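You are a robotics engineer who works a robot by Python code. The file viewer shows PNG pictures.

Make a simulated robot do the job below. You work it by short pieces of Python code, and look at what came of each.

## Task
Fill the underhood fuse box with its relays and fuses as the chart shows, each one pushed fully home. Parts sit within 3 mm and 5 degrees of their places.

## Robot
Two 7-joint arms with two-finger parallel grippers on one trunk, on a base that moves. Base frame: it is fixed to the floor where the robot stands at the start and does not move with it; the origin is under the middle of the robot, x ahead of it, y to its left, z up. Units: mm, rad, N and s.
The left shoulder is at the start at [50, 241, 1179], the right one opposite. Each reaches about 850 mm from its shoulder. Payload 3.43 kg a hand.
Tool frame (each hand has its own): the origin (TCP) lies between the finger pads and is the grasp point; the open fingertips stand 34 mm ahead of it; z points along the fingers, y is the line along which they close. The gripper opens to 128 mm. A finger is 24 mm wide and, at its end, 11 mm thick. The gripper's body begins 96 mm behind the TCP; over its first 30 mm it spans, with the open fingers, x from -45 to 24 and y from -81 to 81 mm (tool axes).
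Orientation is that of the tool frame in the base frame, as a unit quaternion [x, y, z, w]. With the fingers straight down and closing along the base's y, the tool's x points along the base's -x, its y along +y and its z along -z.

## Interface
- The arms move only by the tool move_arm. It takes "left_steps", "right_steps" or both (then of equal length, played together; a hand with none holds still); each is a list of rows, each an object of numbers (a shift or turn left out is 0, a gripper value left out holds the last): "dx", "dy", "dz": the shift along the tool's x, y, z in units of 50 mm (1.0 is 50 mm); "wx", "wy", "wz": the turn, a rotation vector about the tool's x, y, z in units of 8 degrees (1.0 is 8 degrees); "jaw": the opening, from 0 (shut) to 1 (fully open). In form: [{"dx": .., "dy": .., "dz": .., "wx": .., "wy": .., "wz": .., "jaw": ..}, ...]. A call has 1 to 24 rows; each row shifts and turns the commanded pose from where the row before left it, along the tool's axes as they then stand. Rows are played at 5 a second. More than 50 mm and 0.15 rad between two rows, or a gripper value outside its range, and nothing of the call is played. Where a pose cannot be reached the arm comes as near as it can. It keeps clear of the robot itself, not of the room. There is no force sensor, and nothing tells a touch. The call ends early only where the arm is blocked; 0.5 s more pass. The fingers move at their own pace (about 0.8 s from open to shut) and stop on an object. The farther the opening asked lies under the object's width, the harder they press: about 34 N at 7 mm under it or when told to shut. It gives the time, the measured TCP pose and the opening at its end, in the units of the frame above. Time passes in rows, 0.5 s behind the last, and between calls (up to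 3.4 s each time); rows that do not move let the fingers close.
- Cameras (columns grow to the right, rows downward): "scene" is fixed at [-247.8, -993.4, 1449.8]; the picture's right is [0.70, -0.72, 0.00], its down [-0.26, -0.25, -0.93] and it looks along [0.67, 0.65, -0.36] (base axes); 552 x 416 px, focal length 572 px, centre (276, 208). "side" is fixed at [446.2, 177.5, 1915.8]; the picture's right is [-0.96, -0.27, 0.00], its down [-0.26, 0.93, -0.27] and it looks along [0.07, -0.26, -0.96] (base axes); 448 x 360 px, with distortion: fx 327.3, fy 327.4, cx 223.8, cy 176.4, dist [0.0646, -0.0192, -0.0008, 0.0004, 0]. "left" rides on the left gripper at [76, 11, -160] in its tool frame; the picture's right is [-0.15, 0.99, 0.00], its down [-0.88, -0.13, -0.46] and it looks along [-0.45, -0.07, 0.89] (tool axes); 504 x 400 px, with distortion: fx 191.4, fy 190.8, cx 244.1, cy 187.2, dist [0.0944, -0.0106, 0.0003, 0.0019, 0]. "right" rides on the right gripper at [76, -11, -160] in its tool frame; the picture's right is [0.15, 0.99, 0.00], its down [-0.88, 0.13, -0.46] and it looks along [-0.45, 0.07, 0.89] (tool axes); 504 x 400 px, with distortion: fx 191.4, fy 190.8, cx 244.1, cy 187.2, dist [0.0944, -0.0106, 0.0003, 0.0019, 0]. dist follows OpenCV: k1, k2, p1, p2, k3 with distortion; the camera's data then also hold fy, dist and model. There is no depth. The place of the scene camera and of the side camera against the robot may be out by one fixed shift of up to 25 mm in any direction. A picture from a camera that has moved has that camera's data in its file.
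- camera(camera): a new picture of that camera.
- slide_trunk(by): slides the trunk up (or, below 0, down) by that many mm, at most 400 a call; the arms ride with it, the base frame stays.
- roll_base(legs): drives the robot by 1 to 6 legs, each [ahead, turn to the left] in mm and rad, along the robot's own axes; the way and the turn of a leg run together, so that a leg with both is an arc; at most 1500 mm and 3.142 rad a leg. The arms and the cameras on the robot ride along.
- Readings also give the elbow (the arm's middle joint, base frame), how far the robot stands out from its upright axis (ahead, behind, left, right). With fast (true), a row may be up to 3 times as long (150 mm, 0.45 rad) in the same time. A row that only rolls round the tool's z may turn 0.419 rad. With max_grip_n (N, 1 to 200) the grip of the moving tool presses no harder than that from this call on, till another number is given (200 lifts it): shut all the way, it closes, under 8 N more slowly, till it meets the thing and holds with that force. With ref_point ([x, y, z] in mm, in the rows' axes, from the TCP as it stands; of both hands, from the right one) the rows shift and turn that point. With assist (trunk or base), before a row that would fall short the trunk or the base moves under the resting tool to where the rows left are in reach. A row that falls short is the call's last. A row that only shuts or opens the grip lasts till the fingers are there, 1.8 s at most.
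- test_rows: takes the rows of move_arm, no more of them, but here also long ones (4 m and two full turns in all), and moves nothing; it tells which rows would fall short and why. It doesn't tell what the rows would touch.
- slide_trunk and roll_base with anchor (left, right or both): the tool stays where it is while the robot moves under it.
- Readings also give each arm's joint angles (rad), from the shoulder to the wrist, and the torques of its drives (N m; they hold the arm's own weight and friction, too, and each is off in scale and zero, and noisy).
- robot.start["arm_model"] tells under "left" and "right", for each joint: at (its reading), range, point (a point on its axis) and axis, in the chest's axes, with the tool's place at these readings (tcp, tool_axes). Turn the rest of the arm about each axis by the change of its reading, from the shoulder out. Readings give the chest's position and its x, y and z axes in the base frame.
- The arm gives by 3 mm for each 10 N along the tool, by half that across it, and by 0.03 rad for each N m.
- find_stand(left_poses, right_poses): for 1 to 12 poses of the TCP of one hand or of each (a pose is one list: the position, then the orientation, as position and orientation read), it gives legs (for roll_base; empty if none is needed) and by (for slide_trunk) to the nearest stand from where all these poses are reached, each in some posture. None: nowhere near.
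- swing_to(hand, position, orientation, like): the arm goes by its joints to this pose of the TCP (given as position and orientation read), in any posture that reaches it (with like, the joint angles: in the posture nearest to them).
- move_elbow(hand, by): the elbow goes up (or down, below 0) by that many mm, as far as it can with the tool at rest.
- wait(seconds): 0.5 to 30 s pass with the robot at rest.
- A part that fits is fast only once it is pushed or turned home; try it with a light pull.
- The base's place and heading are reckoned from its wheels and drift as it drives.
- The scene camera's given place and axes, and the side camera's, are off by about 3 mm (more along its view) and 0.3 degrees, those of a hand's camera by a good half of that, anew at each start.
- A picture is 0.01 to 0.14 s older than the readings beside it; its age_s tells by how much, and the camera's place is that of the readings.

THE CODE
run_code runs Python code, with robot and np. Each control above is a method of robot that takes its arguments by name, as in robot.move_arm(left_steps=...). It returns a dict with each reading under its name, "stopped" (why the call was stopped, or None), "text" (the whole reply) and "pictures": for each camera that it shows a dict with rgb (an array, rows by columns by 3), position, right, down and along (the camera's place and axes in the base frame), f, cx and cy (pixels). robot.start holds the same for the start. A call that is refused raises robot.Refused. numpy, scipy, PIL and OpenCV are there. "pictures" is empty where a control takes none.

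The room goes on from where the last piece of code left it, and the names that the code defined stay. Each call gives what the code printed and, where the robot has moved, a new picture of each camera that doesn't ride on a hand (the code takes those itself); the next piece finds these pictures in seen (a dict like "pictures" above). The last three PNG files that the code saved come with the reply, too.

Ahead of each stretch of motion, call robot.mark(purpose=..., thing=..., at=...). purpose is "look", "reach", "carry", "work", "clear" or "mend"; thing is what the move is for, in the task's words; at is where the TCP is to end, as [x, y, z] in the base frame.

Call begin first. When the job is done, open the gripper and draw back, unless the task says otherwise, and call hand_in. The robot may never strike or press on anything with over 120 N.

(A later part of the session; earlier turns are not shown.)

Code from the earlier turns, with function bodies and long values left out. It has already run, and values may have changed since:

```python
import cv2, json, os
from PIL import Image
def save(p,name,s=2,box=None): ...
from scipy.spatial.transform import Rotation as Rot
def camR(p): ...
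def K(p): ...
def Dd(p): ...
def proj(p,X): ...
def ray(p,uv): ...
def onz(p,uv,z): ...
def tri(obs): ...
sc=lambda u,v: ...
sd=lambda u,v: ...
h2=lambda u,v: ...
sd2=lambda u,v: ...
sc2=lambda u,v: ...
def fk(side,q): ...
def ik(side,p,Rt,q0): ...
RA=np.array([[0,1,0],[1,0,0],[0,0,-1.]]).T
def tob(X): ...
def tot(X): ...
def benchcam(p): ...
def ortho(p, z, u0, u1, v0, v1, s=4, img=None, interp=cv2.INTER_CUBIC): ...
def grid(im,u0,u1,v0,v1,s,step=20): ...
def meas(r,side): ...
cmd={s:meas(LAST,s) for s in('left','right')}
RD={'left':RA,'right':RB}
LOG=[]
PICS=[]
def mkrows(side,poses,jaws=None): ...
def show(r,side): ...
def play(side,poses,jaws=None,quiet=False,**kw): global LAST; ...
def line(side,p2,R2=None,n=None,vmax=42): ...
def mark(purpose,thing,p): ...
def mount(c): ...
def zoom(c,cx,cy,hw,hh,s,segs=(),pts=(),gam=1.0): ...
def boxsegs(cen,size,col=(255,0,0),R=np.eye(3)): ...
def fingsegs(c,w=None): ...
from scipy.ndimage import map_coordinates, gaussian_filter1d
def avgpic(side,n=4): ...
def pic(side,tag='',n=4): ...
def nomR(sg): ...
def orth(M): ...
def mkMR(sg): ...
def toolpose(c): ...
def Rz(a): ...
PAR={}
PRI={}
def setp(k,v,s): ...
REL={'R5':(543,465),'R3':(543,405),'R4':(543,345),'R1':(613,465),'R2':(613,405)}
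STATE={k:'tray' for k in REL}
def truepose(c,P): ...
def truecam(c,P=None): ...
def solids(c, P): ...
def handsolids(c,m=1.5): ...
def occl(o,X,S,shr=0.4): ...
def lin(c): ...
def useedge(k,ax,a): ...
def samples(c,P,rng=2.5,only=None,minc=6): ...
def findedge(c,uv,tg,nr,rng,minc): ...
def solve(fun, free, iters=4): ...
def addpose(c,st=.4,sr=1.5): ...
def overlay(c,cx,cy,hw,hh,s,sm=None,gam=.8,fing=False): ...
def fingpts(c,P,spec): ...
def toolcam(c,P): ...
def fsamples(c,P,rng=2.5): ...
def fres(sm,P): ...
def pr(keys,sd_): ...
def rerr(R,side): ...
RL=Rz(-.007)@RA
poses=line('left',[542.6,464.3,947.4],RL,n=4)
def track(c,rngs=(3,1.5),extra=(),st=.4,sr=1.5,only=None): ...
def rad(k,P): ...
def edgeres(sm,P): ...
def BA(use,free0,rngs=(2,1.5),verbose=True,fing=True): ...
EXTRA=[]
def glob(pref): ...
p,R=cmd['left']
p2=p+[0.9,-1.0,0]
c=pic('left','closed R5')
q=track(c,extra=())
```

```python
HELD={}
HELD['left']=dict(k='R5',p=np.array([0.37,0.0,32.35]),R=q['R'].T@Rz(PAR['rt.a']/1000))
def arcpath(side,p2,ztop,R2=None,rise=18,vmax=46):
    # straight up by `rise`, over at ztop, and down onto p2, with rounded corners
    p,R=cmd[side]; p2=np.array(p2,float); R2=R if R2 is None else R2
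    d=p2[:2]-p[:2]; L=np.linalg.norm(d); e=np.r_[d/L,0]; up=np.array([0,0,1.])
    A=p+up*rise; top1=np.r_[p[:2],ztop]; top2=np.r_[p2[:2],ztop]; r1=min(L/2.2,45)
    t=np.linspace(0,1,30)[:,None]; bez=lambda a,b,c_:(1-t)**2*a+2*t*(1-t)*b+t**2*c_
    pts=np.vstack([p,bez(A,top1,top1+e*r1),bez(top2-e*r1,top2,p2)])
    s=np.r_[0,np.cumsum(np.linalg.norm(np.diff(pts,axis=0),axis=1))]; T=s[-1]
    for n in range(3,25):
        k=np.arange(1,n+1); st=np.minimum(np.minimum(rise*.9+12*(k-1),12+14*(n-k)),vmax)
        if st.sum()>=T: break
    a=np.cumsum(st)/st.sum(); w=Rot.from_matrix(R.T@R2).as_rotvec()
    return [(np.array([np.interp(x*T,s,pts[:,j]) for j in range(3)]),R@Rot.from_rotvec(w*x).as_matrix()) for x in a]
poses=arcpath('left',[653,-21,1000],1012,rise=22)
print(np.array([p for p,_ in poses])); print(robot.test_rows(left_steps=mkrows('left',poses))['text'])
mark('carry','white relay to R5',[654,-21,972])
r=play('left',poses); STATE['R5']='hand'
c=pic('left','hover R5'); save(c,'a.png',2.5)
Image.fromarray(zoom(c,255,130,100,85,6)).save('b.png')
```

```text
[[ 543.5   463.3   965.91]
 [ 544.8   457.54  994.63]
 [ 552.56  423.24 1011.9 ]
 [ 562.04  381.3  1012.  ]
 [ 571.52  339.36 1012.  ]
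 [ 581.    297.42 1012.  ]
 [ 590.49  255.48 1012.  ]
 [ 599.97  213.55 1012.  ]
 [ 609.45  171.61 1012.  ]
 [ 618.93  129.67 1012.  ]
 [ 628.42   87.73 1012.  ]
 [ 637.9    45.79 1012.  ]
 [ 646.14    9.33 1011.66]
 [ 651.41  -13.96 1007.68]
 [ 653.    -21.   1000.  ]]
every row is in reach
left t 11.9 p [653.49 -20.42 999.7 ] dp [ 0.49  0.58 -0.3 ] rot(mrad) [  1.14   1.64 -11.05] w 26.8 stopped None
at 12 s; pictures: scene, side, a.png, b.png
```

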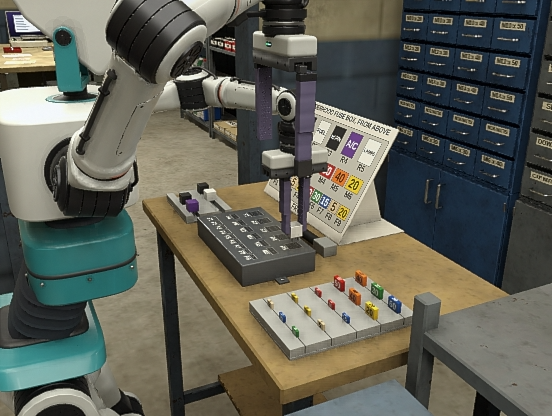

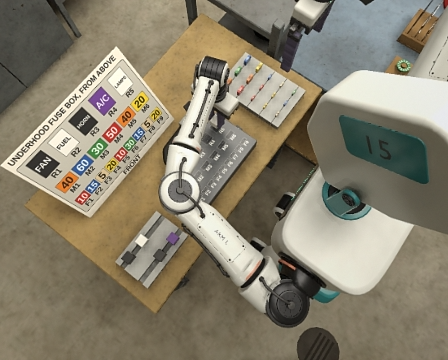

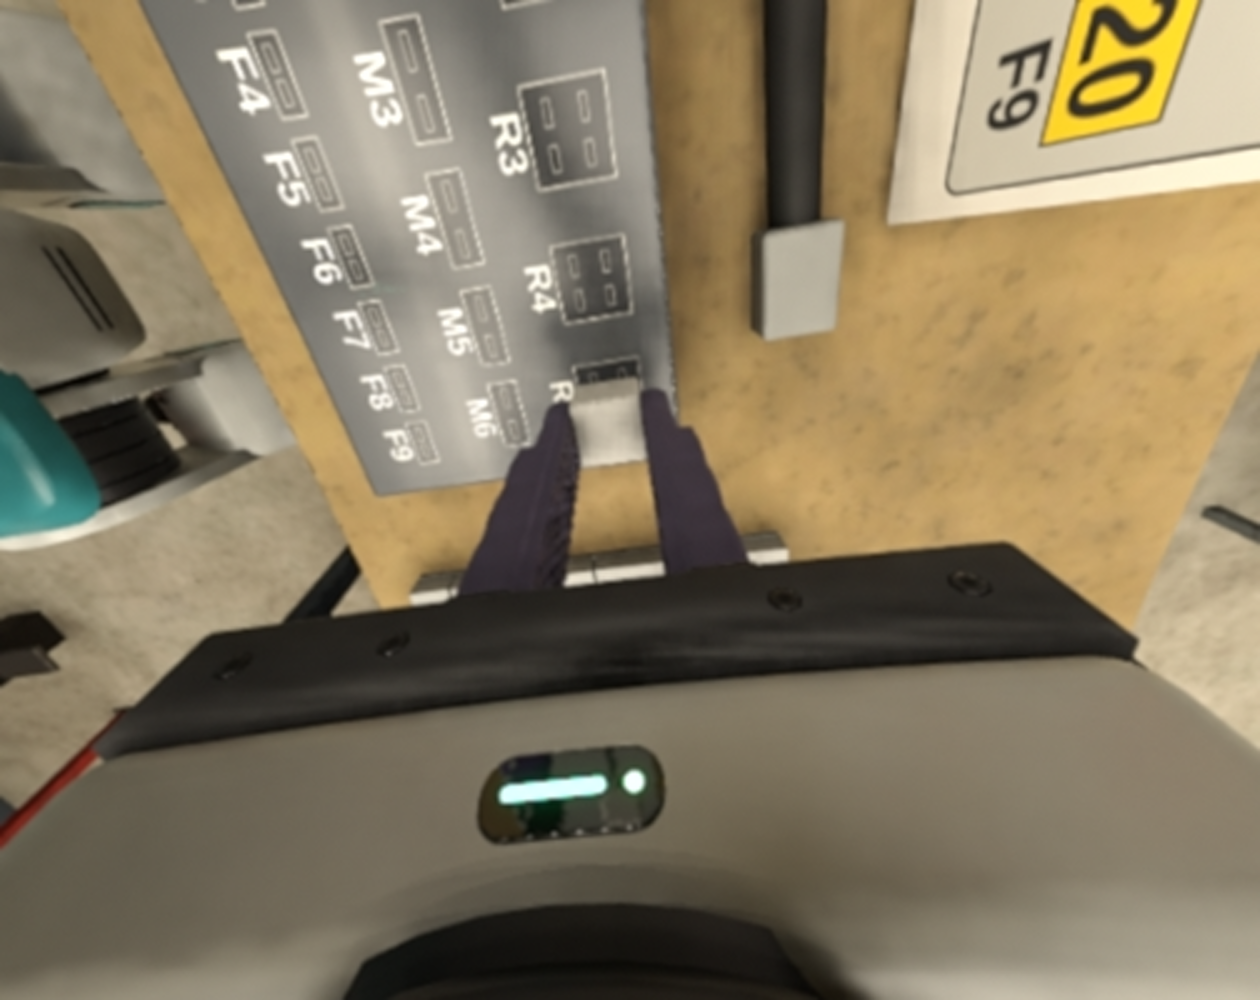

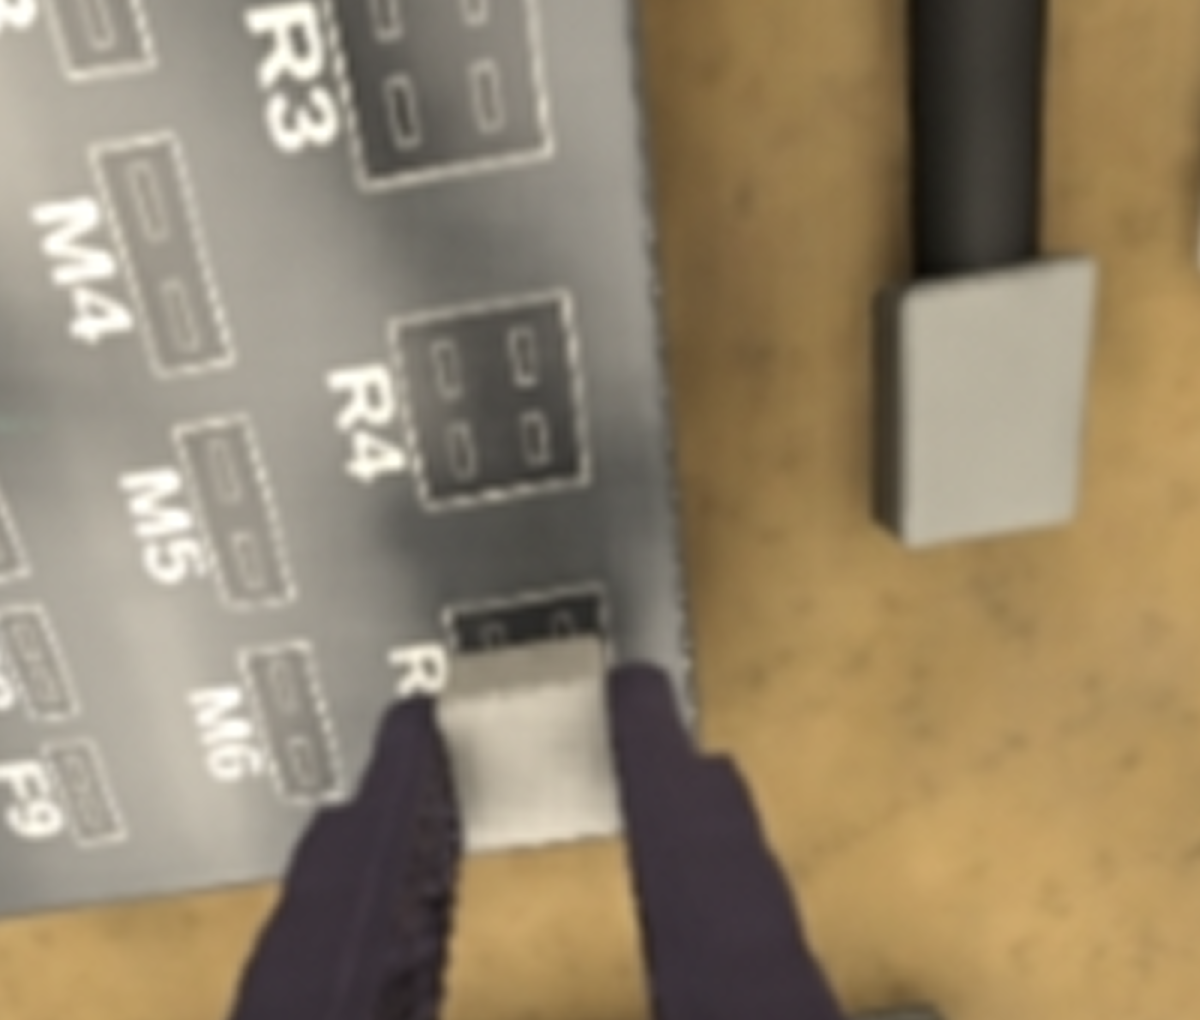

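```python
q=truecam(c); B=(510,700,-70,150)
Image.fromarray(grid(ortho(q,PAR['box.z'],*B,s=6),*B,6,10)).save('a.png')
s_=avgpic('scene'); save(s_,'b.png',12,(265,200,335,270))
```

```text
at 12 s; pictures: a.png, b.png
```

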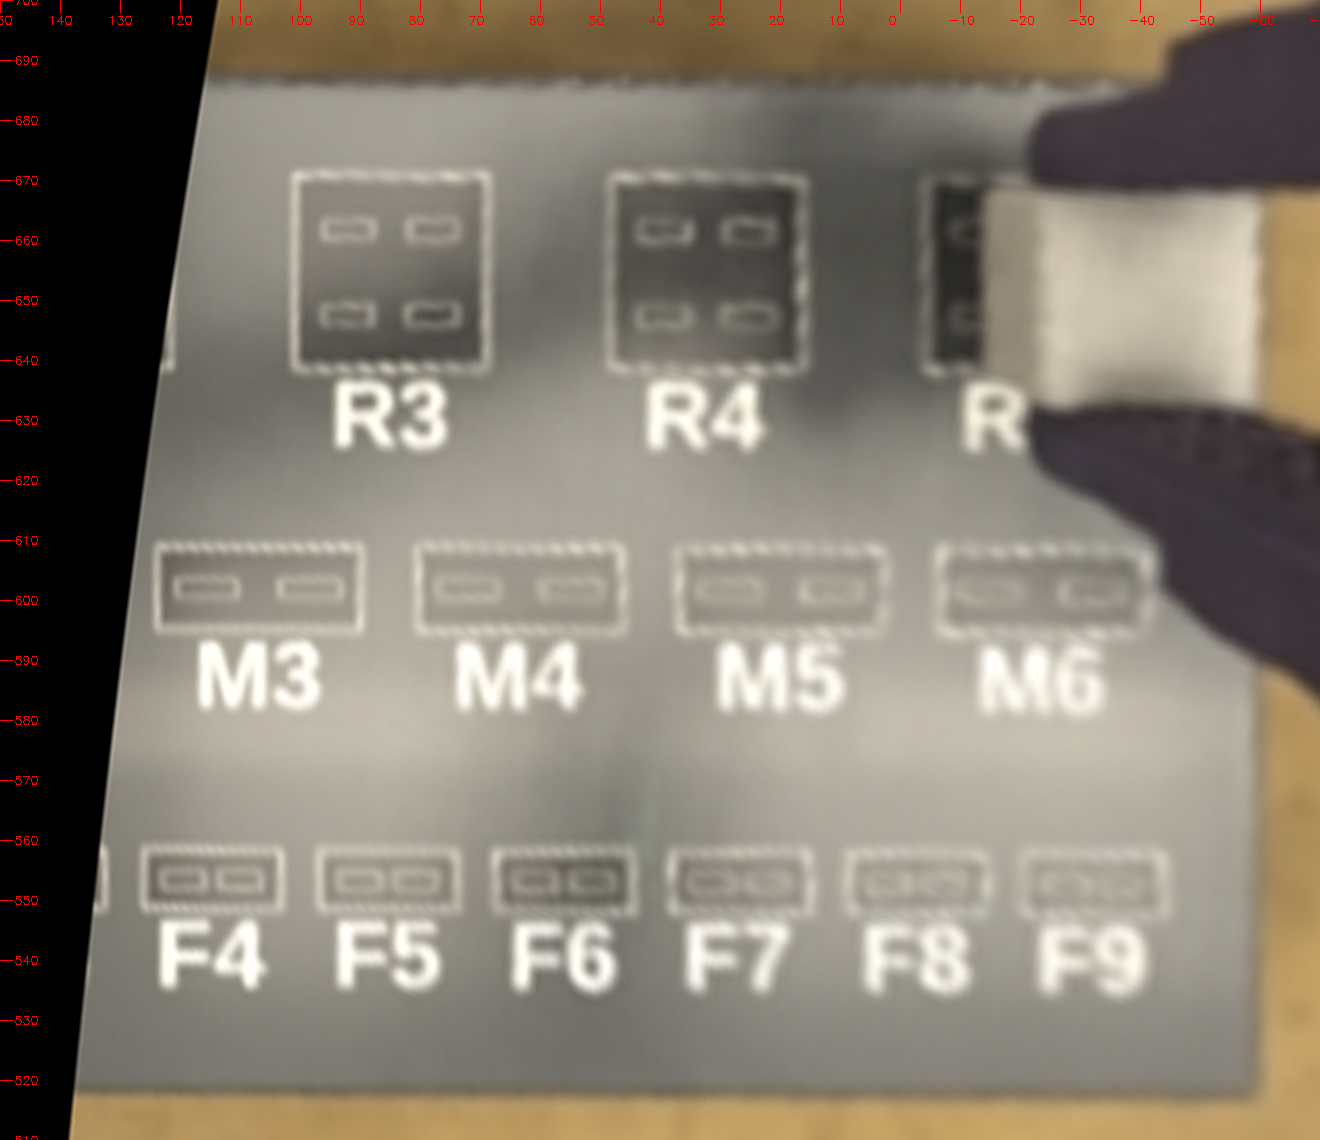

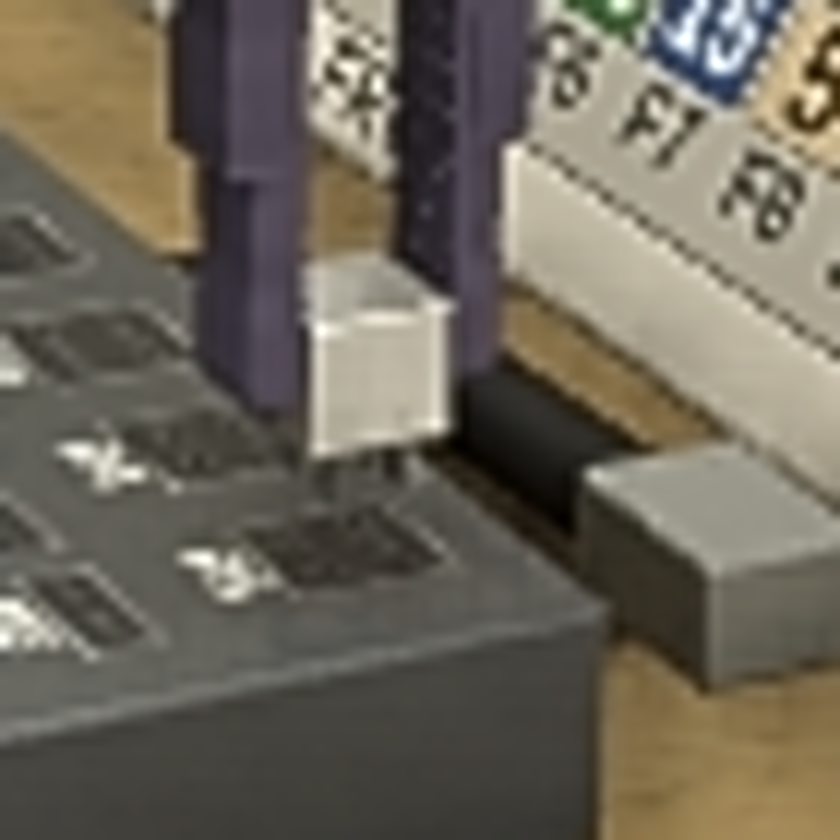

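```python
NS={'R':5,'M':6,'F':9}
for row,(du,pit,su,sv) in {'R':(52.6,52.6,32.5,32.5),'M':(-0.2,43.3,14,34),'F':(-48.7,29.3,10,23)}.items():
    setp(f's{row}.du',du,1.5); setp(f's{row}.p',pit,.5); setp(f's{row}.su',su,1); setp(f's{row}.sv',sv,1); setp(f's{row}.dv',0,.3)
def sock(k,P=None):
    P=PAR if P is None else P
    row,i=k[0],int(k[1]); R=Rz(P['box.a']/1000)
    return np.array([P['box.u'],P['box.v'],P['box.z']])+R@[P[f's{row}.du'],P[f's{row}.dv']+((NS[row]+1)/2-i)*P[f's{row}.p'],0]
SOCK=[f'{r_}{i+1}' for r_ in NS for i in range(NS[r_])]
def sockpts(P,row,idx,loc):
    X=np.zeros((len(row),3))
    for r_ in NS:
        m=row==r_
        X[m,0]=P[f's{r_}.du']+loc[m,0]*P[f's{r_}.su']/2
        X[m,1]=P[f's{r_}.dv']+((NS[r_]+1)/2-idx[m])*P[f's{r_}.p']+loc[m,1]*P[f's{r_}.sv']/2
    return X@Rz(P['box.a']/1000).T+[P['box.u'],P['box.v'],P['box.z']]
def rsamples(c,P,rng=1.5):
    q=truecam(c,P); row=[];idx=[];loc=[];tgl=[]
    if q['position'][2]>1260: return None
    for k in SOCK:
        if c['state'].get(k)=='box': continue
        su,sv=P[f's{k[0]}.su'],P[f's{k[0]}.sv']
        for sg in(-1,1):
            for t in np.arange(-sv/2+2.5,sv/2-2.4,1.5):
                if sg==-1 and abs(t)<11.5: continue   # label lies close by
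                row.append(k[0]);idx.append(int(k[1]));loc.append([sg,t/sv*2]);tgl.append([0,1,0])
            for t in np.arange(-su/2+2,su/2-1.9,1.2):
                row.append(k[0]);idx.append(int(k[1]));loc.append([t/su*2,sg]);tgl.append([1,0,0])
    if not row: return None
    row,idx,loc,tgl=map(np.array,(row,idx,loc,tgl)); X=sockpts(P,row,idx,loc); uv=proj(q,X)
    tg=proj(q,X+tgl*.1)-uv; tg/=np.linalg.norm(tg,axis=1,keepdims=True); nr=np.c_[-tg[:,1],tg[:,0]]
    S={k:(a,b,s+5) for k,(a,b,s) in solids(c,P).items() if k in SOCK}
    ok=((X-q['position'])@q['along']>60)&(uv[:,0]>6)&(uv[:,0]<497)&(uv[:,1]>6)&(uv[:,1]<300)&~occl(q['position'],X,S,0)&~occl(q['position'],X,handsolids(q,3),0)
    if ok.sum()<5: return None
    row,idx,loc,uv,tg,nr=[x[ok] for x in(row,idx,loc,uv,tg,nr)]
    im=lin(c).mean(2); ss=np.arange(-rng-3,rng+3.01,.25); prof=0
    for dt in(-1,-.5,0,.5,1):
        pp=uv[:,None]+nr[:,None]*ss[None,:,None]+tg[:,None]*dt
        prof=prof+cv2.remap(im,pp[...,0].astype(np.float32),pp[...,1].astype(np.float32),cv2.INTER_CUBIC)/5
    g=-gaussian_filter1d(prof,2.5,axis=1,order=2)*16
    gi=g[:,12:-12]; j=gi.argmax(1); ok=(j>0)&(j<gi.shape[1]-1); j=j+12; I=np.arange(len(j))
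    a,b,d=g[I,j-1],g[I,j],g[I,j+1]; off=ss[j]+.25*.5*(a-d)/np.minimum(a-2*b+d,-1e-6); ok&=b>5
    return dict(row=row[ok],idx=idx[ok],loc=loc[ok],uv=(uv+nr*off[:,None])[ok],nr=nr[ok])
def rres(c,P):
    s=c.get('rs')
    if not s: return np.zeros(0)
    return ((proj(truecam(c,P),sockpts(P,s['row'],s['idx'],s['loc']))-s['uv'])*s['nr']).sum(1)
EXTRA=[rres]
_samples=samples
def samples(c,P,rng=2.5,only=None,minc=6):
    c['rs']=rsamples(c,P,min(rng,2)); return _samples(c,P,rng,only,minc)
def psize(k,P):
    if k[0]=='R': return np.array([P['rel.s'],P['rel.s'],P['rel.h']])
    return np.array([P[k[0]+'.t'],P[k[0]+'.l'],P[k[0]+'.h']])
def heldpose(k,side,P):
    # centre and axes in the tool frame
    return np.array([P[k+'.hx'],P[k+'.hy'],P[k+'.hz']]),Rot.from_rotvec([0,P[k+'.ht']/1000,0]).as_matrix()@RD[side].T
_solids=solids
def solids(c,P):
    S=_solids(c,P)
    for k,st in c['state'].items():
        if st=='hand' and (k[0]=='R')==(c['side']=='left'):
            t,R=truepose(c,P); a,b=heldpose(k,c['side'],P); S[k]=(t+R@a,R@b,psize(k,P))
        elif st=='box':
            sz=psize(k,P); S[k]=(sock(k,P)+[P.get(k+'.bu',0),P.get(k+'.bv',0),sz[2]/2+P.get(k+'.bz',0)],Rz(P['box.a']/1000),sz)
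    return S
def addpose(c,st=.45,sr=1.5):
    ks=[]; t,R=toolpose(c); d=(c['tcp']-t)/2; w=Rot.from_matrix(c['R']@R.T).as_rotvec()*1000*.4
    for j,a in enumerate('xyz'):
        for k,v,s in((f"p{c['id']}.t{a}",d[j],st),(f"p{c['id']}.r{a}",w[j],sr)):
            if k not in PAR: PAR[k]=float(v)
            PRI[k]=(float(v),s); ks.append(k)
    return ks
def sethand(k,p,tilt):
    setp(k+'.hx',p[0],.3); setp(k+'.hy',0,.15); setp(k+'.hz',p[2],.25); setp(k+'.ht',tilt,8)
def grasprel(c,k):
    q=truecam(c); cen,R,sz=solids(c,PAR)[k]; Rr=q['R'].T@R@RD[c['side']]
    return q['R'].T@(cen-q['tcp']),1000*Rot.from_matrix(Rr).as_rotvec()[1]
sethand('R5',*grasprel(PICS[4],'R5'))
def hk(k): return [k+'.hx',k+'.hy',k+'.hz',k+'.ht']
BA(PICS[:6],glob(['left','right','box','rt.','rel','R','s']),rngs=(2.5,1.5))
print('at grasp',grasprel(PICS[4],'R5'))
def offs(c,k,pin=10):
    cen,R,sz=solids(c,PAR)[k]; b=cen-R[:,2]*sz[2]/2; t=b-R[:,2]*pin
    print(k,'base-socket',b-sock(k),'pins-socket',t-sock(k),'rot',1000*Rot.from_matrix(R@Rz(-PAR['box.a']/1000)).as_rotvec()); return b-sock(k),t-sock(k)
offs(c,'R5')
def overlay2(c,cx=250,cy=120,hw=100,hh=85,s=6):
    return overlay(c,cx,cy,hw,hh,s,dict(uv=np.vstack([c['sm']['uv']]+([c['rs']['uv']] if c.get('rs') else []))))
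Image.fromarray(overlay2(c)).save('a.png')
```

```text
left.tx -1.33±0.39, left.rx 0.09±1.35, left.ty 1.03±0.28, left.ry -0.49±1.50, left.tz 0.12±0.73, left.rz 0.57±1.17, left.bias 0.00±0.12, right.tx -0.26±0.63, right.rx 0.29±1.76, right.ty 0.49±0.39, right.ry -0.70±2.08, right.tz 0.91±1.08, right.rz -0.49±1.62, right.bias 0.32±0.21, box.u 602.01±0.31, box.v 84.34±0.36, box.a -4.65±1.32, box.z 928.95±0.87, box.su 167.11±0.34, box.sv 287.03±0.52, rt.u 578.28±0.27, rt.v 404.74±0.33, rt.a -4.66±1.53, rt.z 902.02±0.87, rt.su 126.44±0.27, rt.sv 190.52±0.42, rt.g 35.08±0.12, rt.gw 16.24±0.24, rel.s 27.54±0.21, rel.h 25.78±0.33, R5.u 543.64±0.30, R5.v 464.94±0.34, R5.a 15.71±13.46, R3.u 543.30±0.31, R3.v 404.53±0.38, R3.a 8.56±15.42, R4.u 543.13±0.38, R4.v 344.48±0.46, R4.a -1.79±21.82, R1.u 613.90±0.30, R1.v 464.12±0.34, R1.a 0.23±10.85, R2.u 613.41±0.37, R2.v 404.77±0.39, R2.a 4.31±20.69, left.fd 0.83±0.14, left.fd2 0.85±0.22, left.fo 10.12±0.27, left.ft 33.41±0.46, right.fd 0.50±0.39, right.fd2 0.46±0.41, right.fo 10.04±0.68, right.ft 33.56±0.49, rel.r 0.84±0.47, sR.du 52.69±0.25, sR.p 52.26±0.16, sR.su 31.95±0.42, sR.sv 31.79±0.19, sR.dv 0.07±0.19, sM.du 0.31±0.18, sM.p 43.20±0.14, sM.su 13.69±0.30, sM.sv 33.76±0.24, sM.dv 0.01±0.18, sF.du -48.01±0.50, sF.p 29.13±0.09, sF.su 10.15±0.95, sF.sv 22.73±0.22, sF.dv -0.03±0.19, R5.hx 0.54±0.23, R5.hy 0.01±0.15, R5.hz 32.39±0.25, R5.ht -0.40±7.37
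0 start 862 0.133 [ 0.11 -0.56  1.18 -1.56 -1.16 -0.65]
1 start 361 0.139 [ 0.09  0.77  0.11 -0.6  -0.01  0.61]
2 hover R5 pick 334 0.099 [-0.83  0.59 -0.47  1.1   0.56  0.64]
3 at R5 pick 439 0.111 [-0.6  -0.24  0.06 -0.56 -0.71 -0.68]
4 closed R5 399 0.117 [ 0.65  0.17 -0.14 -0.16 -0.57 -1.31]
5 hover R5 575 0.133 [-0.23 -0.48 -0.37  0.56 -1.28 -1.12]
at grasp (array([ 0.42,  0.47, 31.75]), np.float64(0.6221487065404796))
R5 base-socket [-0.31  0.27 25.01] pins-socket [-0.32  0.27 15.01] rot [ 0.51  1.3  -3.94]
code11:13: RuntimeWarning: invalid value encountered in cast
  cv2.polylines(im,[np.round(uv*16).astype(np.int32)],False,col,1,cv2.LINE_AA,4)
at 12 s; pictures: a.png
```

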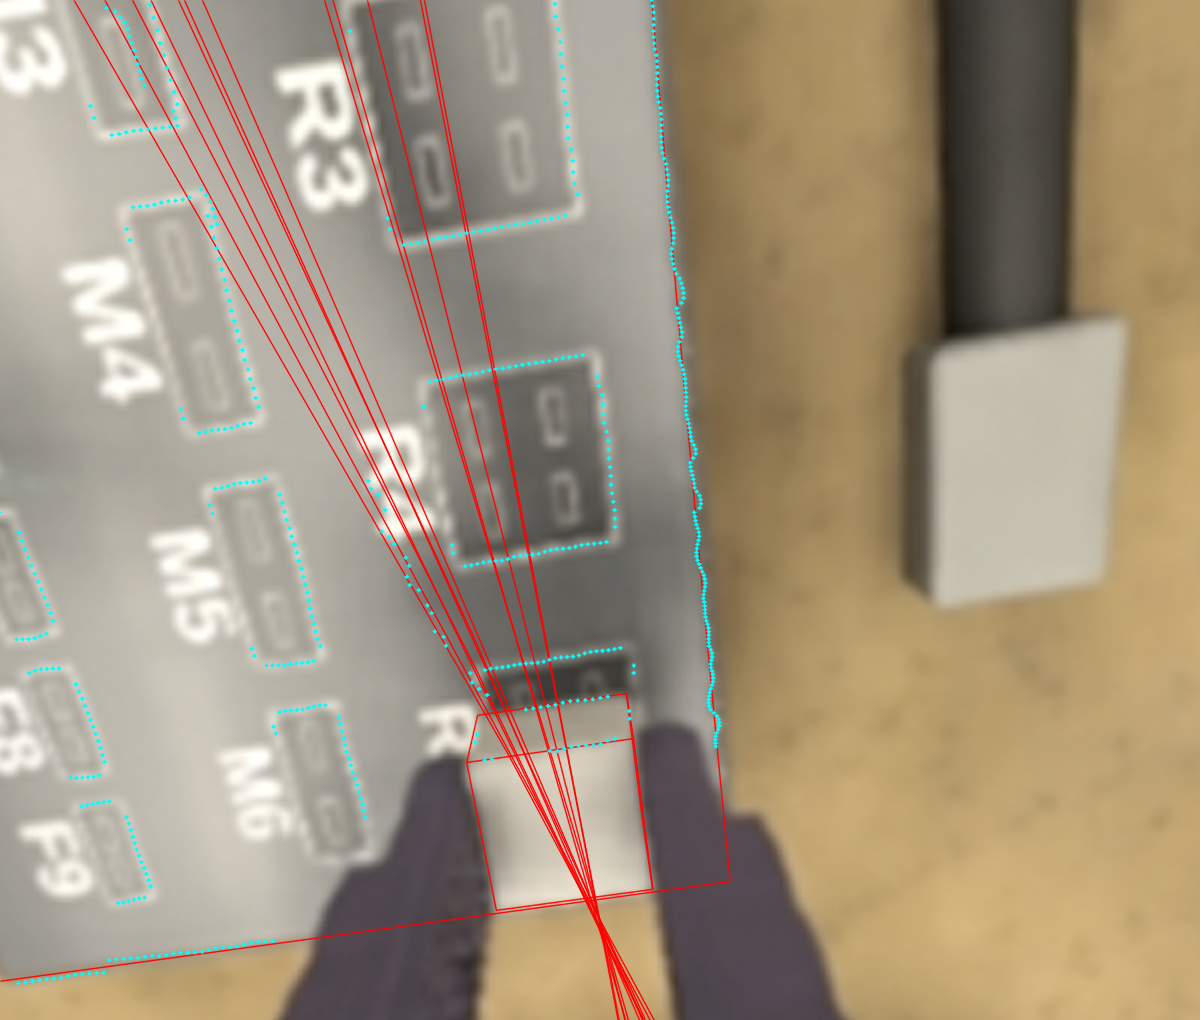

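```python
def proj(p,X):
    X=np.atleast_2d(np.array(X,float)); c=(X-p['position'])@camR(p).T
    z=np.maximum(c[:,2],1.)
    x=c[:,0]/z; y=c[:,1]/z; k1,k2,p1,p2,k3=Dd(p); r2=x*x+y*y; rc=np.minimum(r2,4)
    f=1+k1*rc+k2*rc**2; m=r2<6
    xd=x*f+m*(2*p1*x*y+p2*(r2+2*x*x)); yd=y*f+m*(p1*(r2+2*y*y)+2*p2*x*y)
    return np.clip(np.c_[xd*p['f']+p['cx'],yd*p.get('fy',p['f'])+p['cy']],-5000,5000)
setp('box.r',1,1)
_rad=rad
def rad(k,P): return P['box.r'] if k=='box' else _rad(k,P)
BA(PICS[:6],glob(['left','right','box','rt.','rel','R','s']),rngs=(2,1.5))
print('at grasp',grasprel(PICS[4],'R5'))
offs(c,'R5')
Image.fromarray(overlay2(c,220,110,120,105,5)).save('a.png')
s=c['rs']; rs=rres(c,PAR)
for k in SOCK:
    m=(s['row']==k[0])&(s['idx']==int(k[1]))
    if m.any():
        out=[]
        for ax in(0,1):
            for sg in(-1,1):
                mm=m&(s['loc'][:,ax]==sg); out.append(np.median(rs[mm]) if mm.any() else np.nan)
        print(k,np.array(out))
```

```text
left.tx -1.31±0.39, left.rx 0.02±1.35, left.ty 0.99±0.28, left.ry -0.65±1.50, left.tz 0.17±0.72, left.rz 0.30±1.20, left.bias 0.02±0.12, right.tx -0.22±0.63, right.rx 0.34±1.76, right.ty 0.51±0.39, right.ry -0.67±2.07, right.tz 0.82±1.08, right.rz -0.41±1.62, right.bias 0.30±0.21, box.u 602.03±0.31, box.v 84.38±0.37, box.a -4.37±1.36, box.z 928.63±0.93, box.su 166.82±0.43, box.sv 286.62±0.62, rt.u 578.29±0.27, rt.v 404.73±0.33, rt.a -4.35±1.56, rt.z 902.01±0.86, rt.su 126.42±0.27, rt.sv 190.51±0.42, rt.g 35.08±0.12, rt.gw 16.25±0.24, rel.s 27.53±0.21, rel.h 25.78±0.33, R5.u 543.64±0.30, R5.v 464.93±0.34, R5.a 16.61±13.47, R3.u 543.31±0.31, R3.v 404.51±0.38, R3.a 8.49±15.38, R4.u 543.17±0.40, R4.v 344.47±0.46, R4.a 1.44±23.51, R1.u 613.89±0.30, R1.v 464.13±0.34, R1.a 0.70±10.86, R2.u 613.42±0.37, R2.v 404.77±0.39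, R2.a 4.25±20.66, left.fd 0.82±0.14, left.fd2 0.84±0.22, left.fo 10.13±0.27, left.ft 33.41±0.46, right.fd 0.54±0.39, right.fd2 0.50±0.42, right.fo 10.05±0.68, right.ft 33.56±0.49, rel.r 0.82±0.47, sR.du 52.59±0.27, sR.p 52.32±0.17, sR.su 31.98±0.42, sR.sv 31.83±0.19, sR.dv 0.05±0.19, sM.du 0.15±0.23, sM.p 43.25±0.15, sM.su 13.70±0.30, sM.sv 33.80±0.24, sM.dv -0.01±0.18, sF.du -48.20±0.53, sF.p 29.16±0.10, sF.su 10.11±0.95, sF.sv 22.76±0.22, sF.dv -0.05±0.19, R5.hx 0.54±0.22, R5.hy 0.01±0.15, R5.hz 32.39±0.25, R5.ht -0.92±7.15, box.r -0.90±0.85
0 start 862 0.128 [ 0.14 -0.58  1.17 -1.51 -1.22 -0.61]
1 start 360 0.122 [ 0.07  0.77  0.12 -0.62 -0.01  0.59]
2 hover R5 pick 334 0.098 [-0.83  0.59 -0.47  1.1   0.57  0.65]
3 at R5 pick 440 0.116 [-0.6  -0.24  0.07 -0.56 -0.72 -0.68]
4 closed R5 399 0.112 [ 0.65  0.16 -0.14 -0.16 -0.58 -1.32]
5 hover R5 514 0.118 [-0.26 -0.45 -0.36  0.55 -1.23 -1.02]
at grasp (array([ 0.41,  0.46, 31.76]), np.float64(0.620038968963651))
R5 base-socket [-0.28  0.36 25.33] pins-socket [-0.3   0.36 15.33] rot [-0.02  1.36 -4.12]
R3 [-0.08  0.01  0.02 -0.03]
R4 [-0.16  0.03  0.07  0.03]
R5 [-0.09  0.18   nan -0.02]
M3 [-0.05  0.07  0.08 -0.01]
M4 [ 0.05 -0.06 -0.06 -0.04]
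M5 [-0.12  0.01 -0.1   0.06]
M6 [-0.   -0.02   nan  0.03]
F4 [  nan  0.09  0.03 -0.12]
F5 [ nan 0.04 0.   0.01]
F6 [  nan  0.02  0.09 -0.05]
F7 [  nan -0.01 -0.05  0.07]
F8 [  nan -0.12 -0.12 -0.  ]
F9 [  nan -0.04 -0.12  0.21]
at 12 s; pictures: a.png
```

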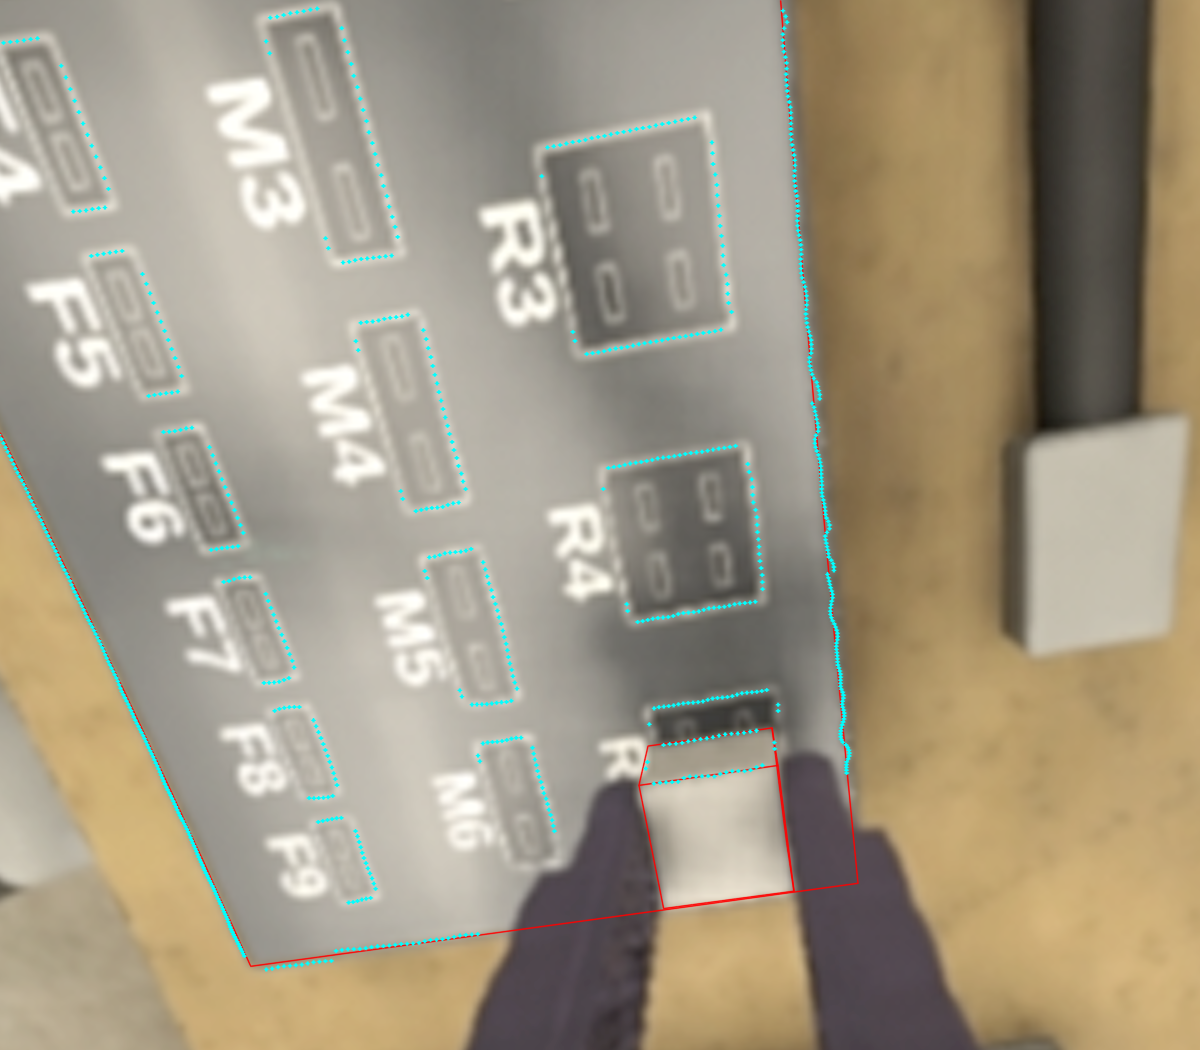

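```python
def step(side,d,n=1,jaw=None,dR=None,**kw):
    p,R=cmd[side]; R2=R if dR is None else Rot.from_rotvec(np.array(dR)/1000).as_matrix()@R
    poses=line(side,p+np.array(d,float),R2,n=n)
    return play(side,poses,None if jaw is None else [jaw]*len(poses),**kw)
step('left',[0.3,-0.3,-11.5],2)
c=pic('left','low R5'); q=track(c,extra=hk('R5')); offs(c,'R5')
Image.fromarray(overlay2(c,250,140,50,45,12)).save('a.png')
s_=avgpic('scene'); save(s_,'b.png',12,(265,200,335,270))
```

```text
left t 12.7 p [653.33 -21.12 985.6 ] dp [ 0.03  0.18 -2.9 ] rot(mrad) [  1.14   1.64 -11.05] w 26.8 stopped None
n 577 med 0.129 true tcp [653.88 -21.3  986.5 ] true-cmd [ 0.58  0.   -2.  ] cam-cmd [ 0.13  0.68 -1.82] rot [ 0.99  1.5  -8.99] tip [653.83 -21.26 952.5 ]
R5.hx 0.49±0.17, R5.hy 0.00±0.15, R5.hz 32.33±0.24, R5.ht -0.98±7.09
R5 base-socket [-0.35 -0.34 12.65] pins-socket [-0.36 -0.34  2.65] rot [ 0.01  1.5  -4.62]
at 13 s; pictures: scene, side, a.png, b.png
```

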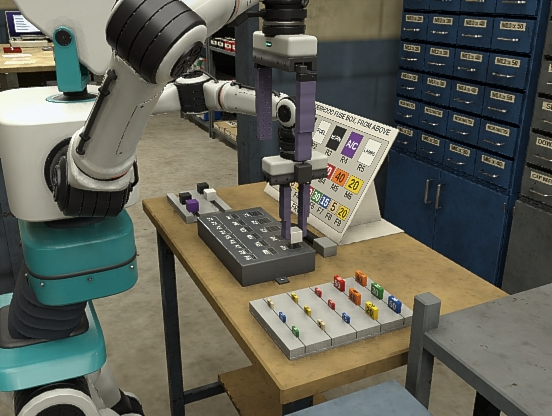

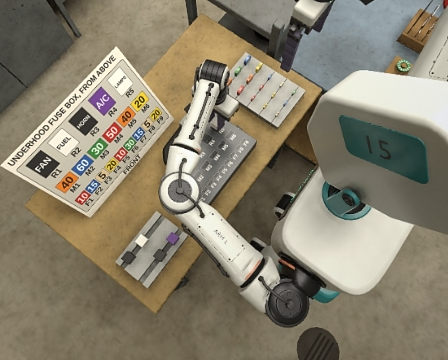

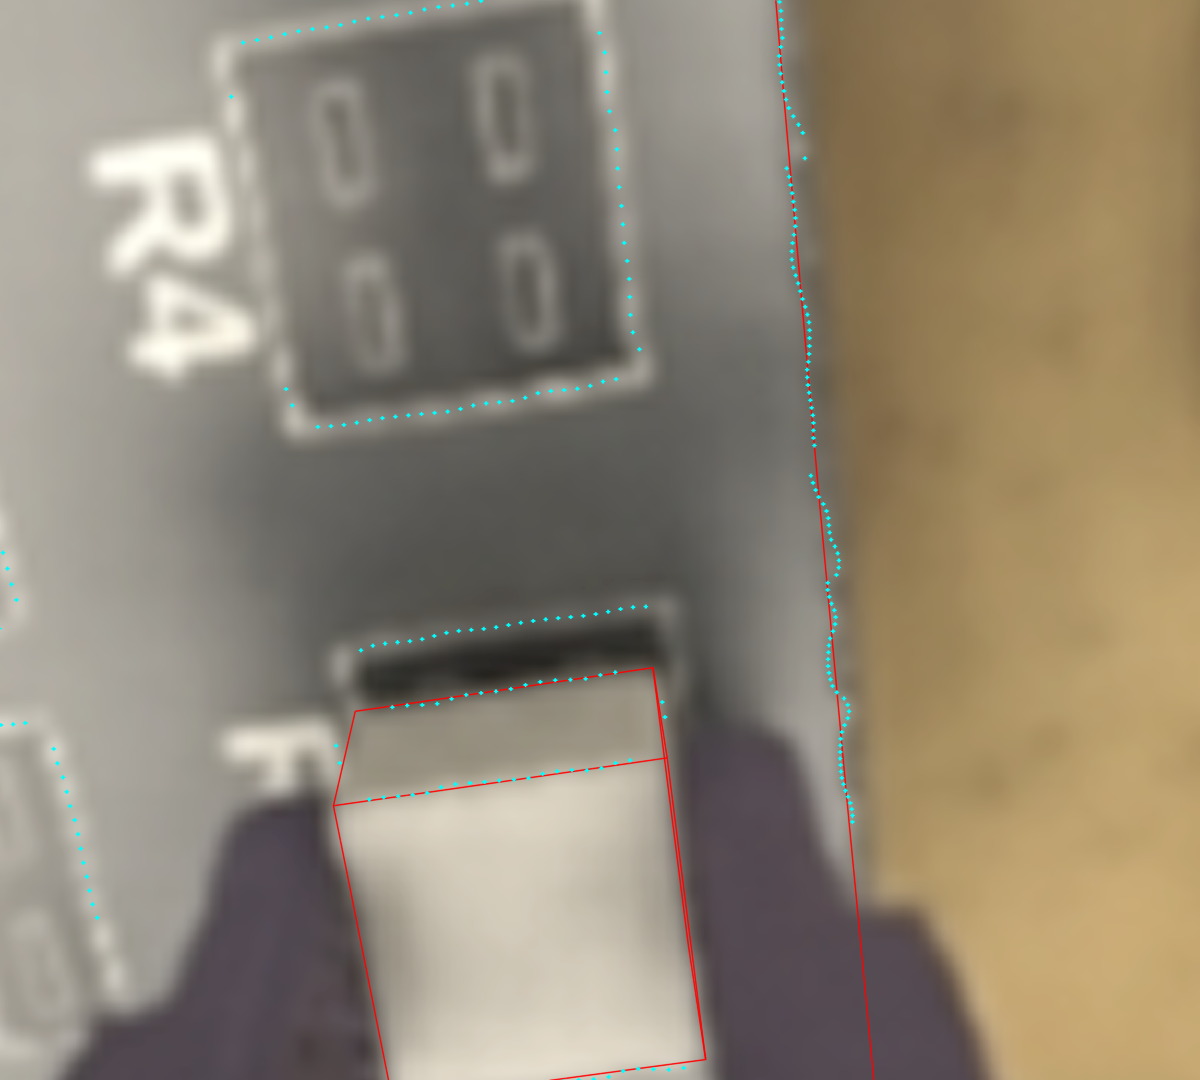

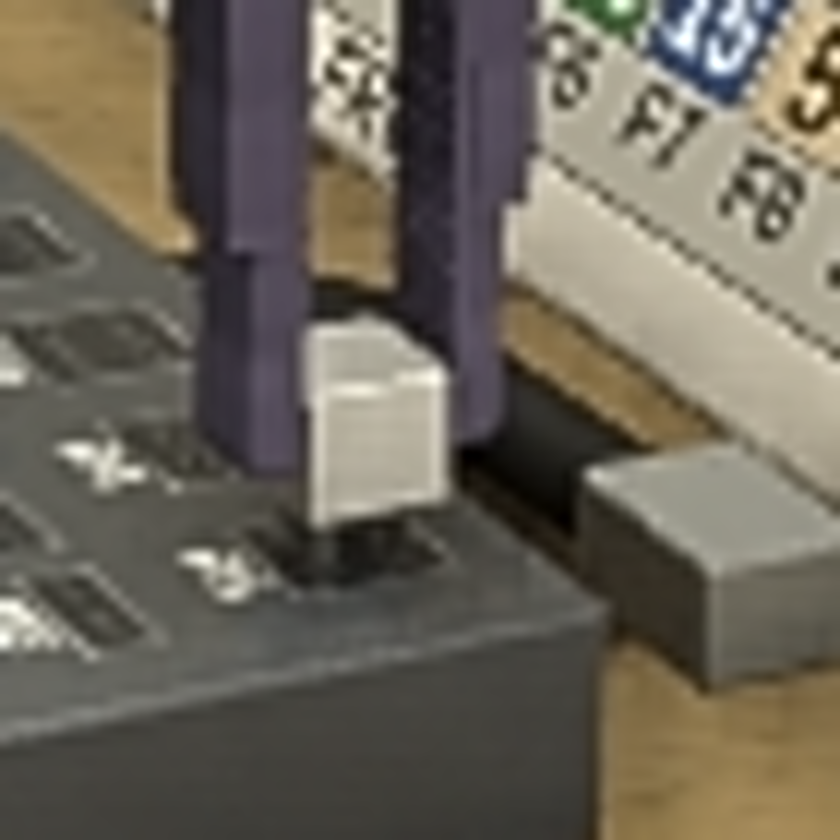

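```python
mark('work','white relay into R5',[654,-21,974])
r=step('left',[0.3,0.3,-11],3); print(r['left_joint torques'],LOG[-2][2]['left_joint torques'])
c=pic('left','in R5'); q=track(c,extra=hk('R5')); offs(c,'R5')
Image.fromarray(overlay2(c,250,140,50,45,12)).save('a.png')
s_=avgpic('scene'); save(s_,'b.png',12,(265,200,335,270))
```

```text
left t 13.6 p [652.98 -20.18 980.  ] dp [-0.62  0.82  2.5 ] rot(mrad) [ 0.   0.  -9.4] w 26.8 stopped None
[11.12, 0.14, 2.85, 0.4, -0.09, 0.08, 0.24] [14.41, 0.89, 4.68, 0.25, -0.04, -0.09, 0.21]
n 594 med 0.143 true tcp [654.05 -20.74 980.43] true-cmd [0.45 0.26 2.93] cam-cmd [-0.68  0.79  3.35] rot [ 0.52 -0.74 -8.11] tip [654.07 -20.72 946.43]
R5.hx 0.51±0.17, R5.hy 0.01±0.15, R5.hz 32.33±0.24, R5.ht -1.09±7.09
R5 base-socket [-0.07  0.21  6.58] pins-socket [-0.06  0.2  -3.42] rot [-0.57 -0.73 -3.75]
at 14 s; pictures: scene, side, a.png, b.png
```

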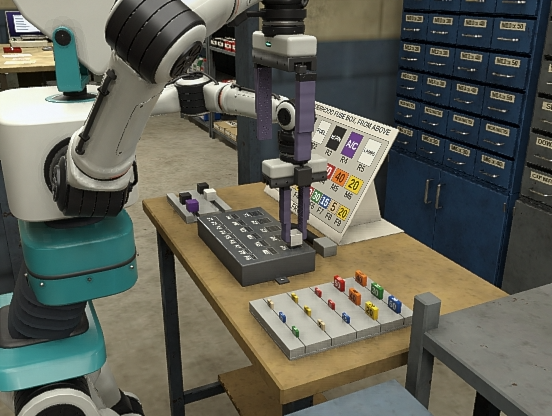

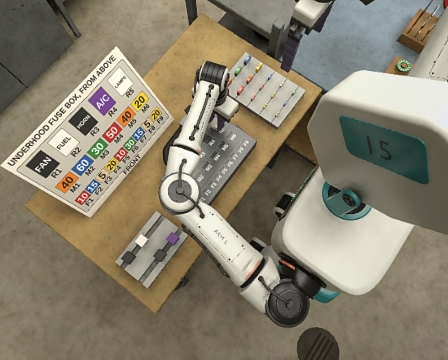

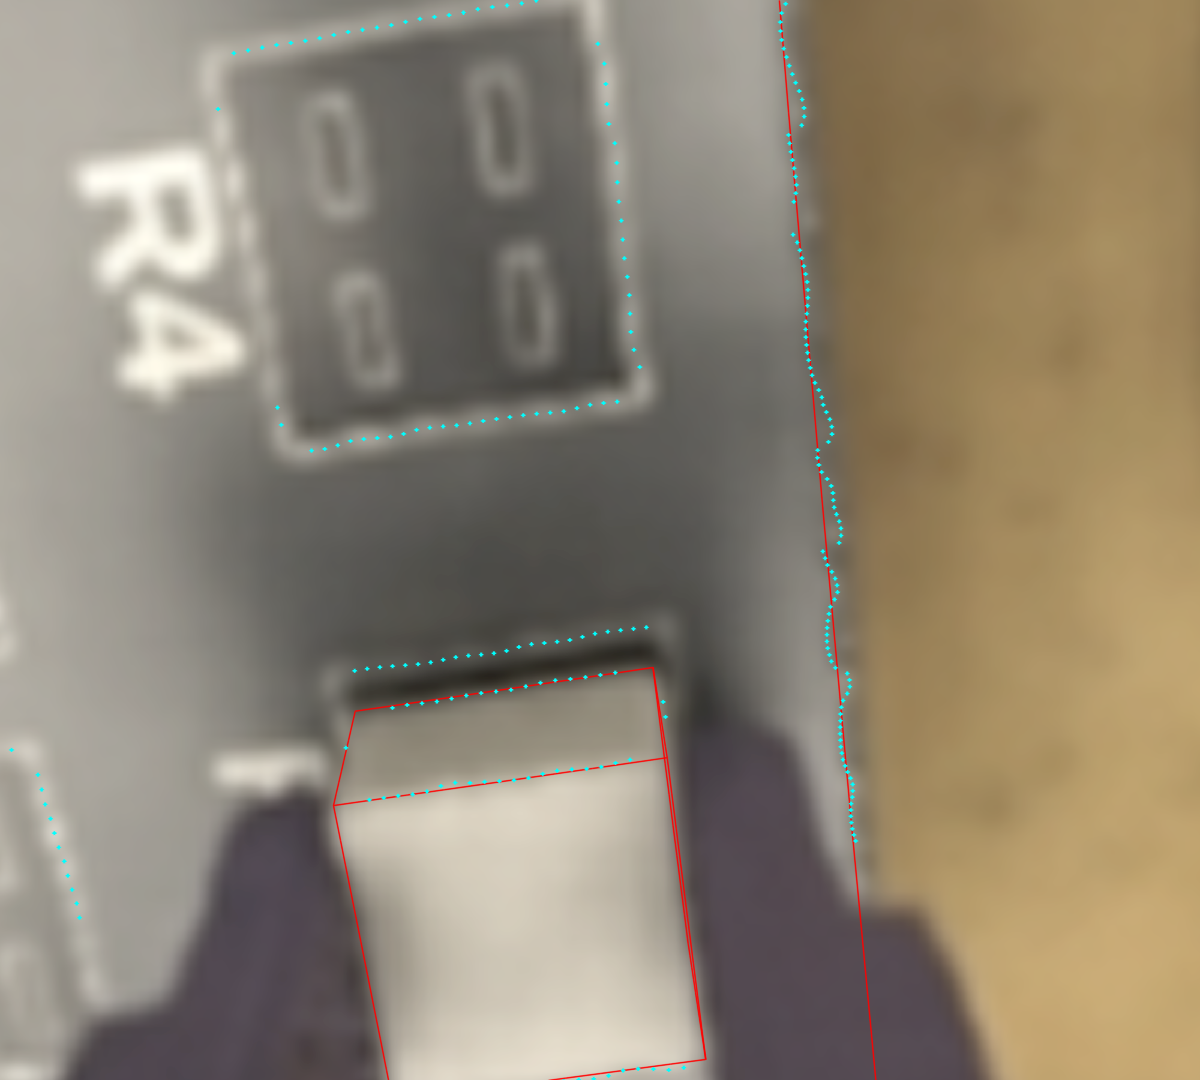

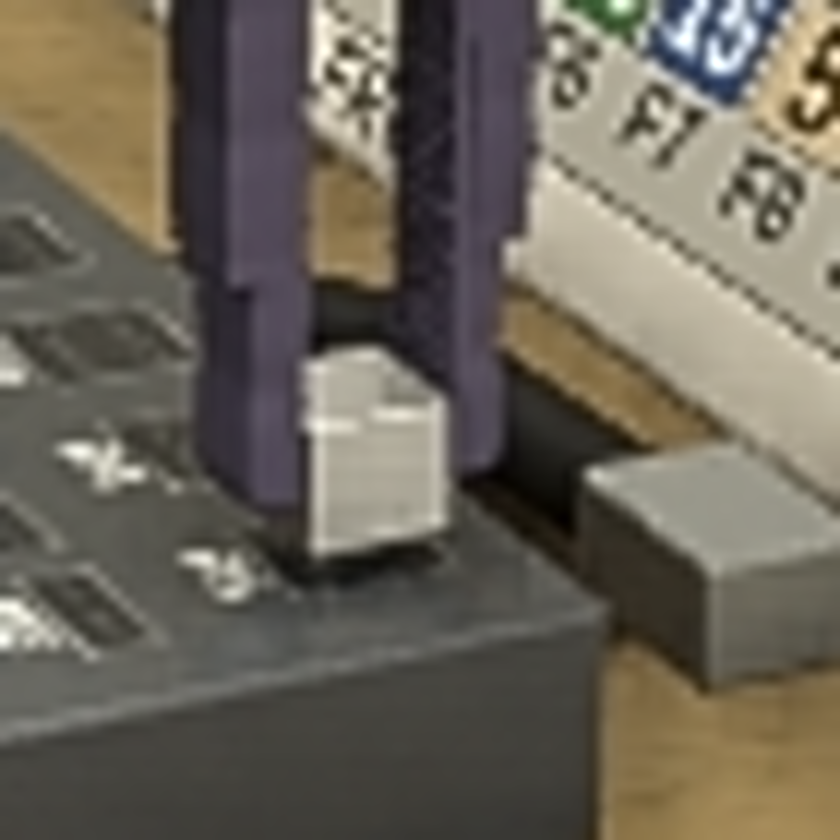

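```python
r=step('left',[0,0,-9],3); print(r['left_joint torques'])
c=pic('left','in R5 b'); q=track(c,extra=hk('R5')); offs(c,'R5')
Image.fromarray(overlay2(c,250,140,50,45,12)).save('a.png')
s_=avgpic('scene'); save(s_,'b.png',12,(265,200,335,270))
```

```text
left t 14.7 p [654.23 -20.68 973.9 ] dp [0.63 0.32 5.4 ] rot(mrad) [-2.14  3.92 -9.4 ] w 26.8 stopped None
[8.76, -0.23, 0.68, 0.23, -0.65, 0.32, 0.2]
n 605 med 0.137 true tcp [654.34 -20.29 974.88] true-cmd [0.74 0.71 6.38] cam-cmd [0.29 1.85 6.36] rot [-1.3   4.13 -8.35] tip [654.2  -20.33 940.88]
R5.hx 0.39±0.17, R5.hy 0.00±0.15, R5.hz 32.31±0.24, R5.ht -2.99±7.15
R5 base-socket [-0.01  0.44  1.04] pins-socket [-0.05  0.4  -8.96] rot [-4.28  4.15 -3.98]
at 15 s; pictures: scene, side, a.png, b.png
```

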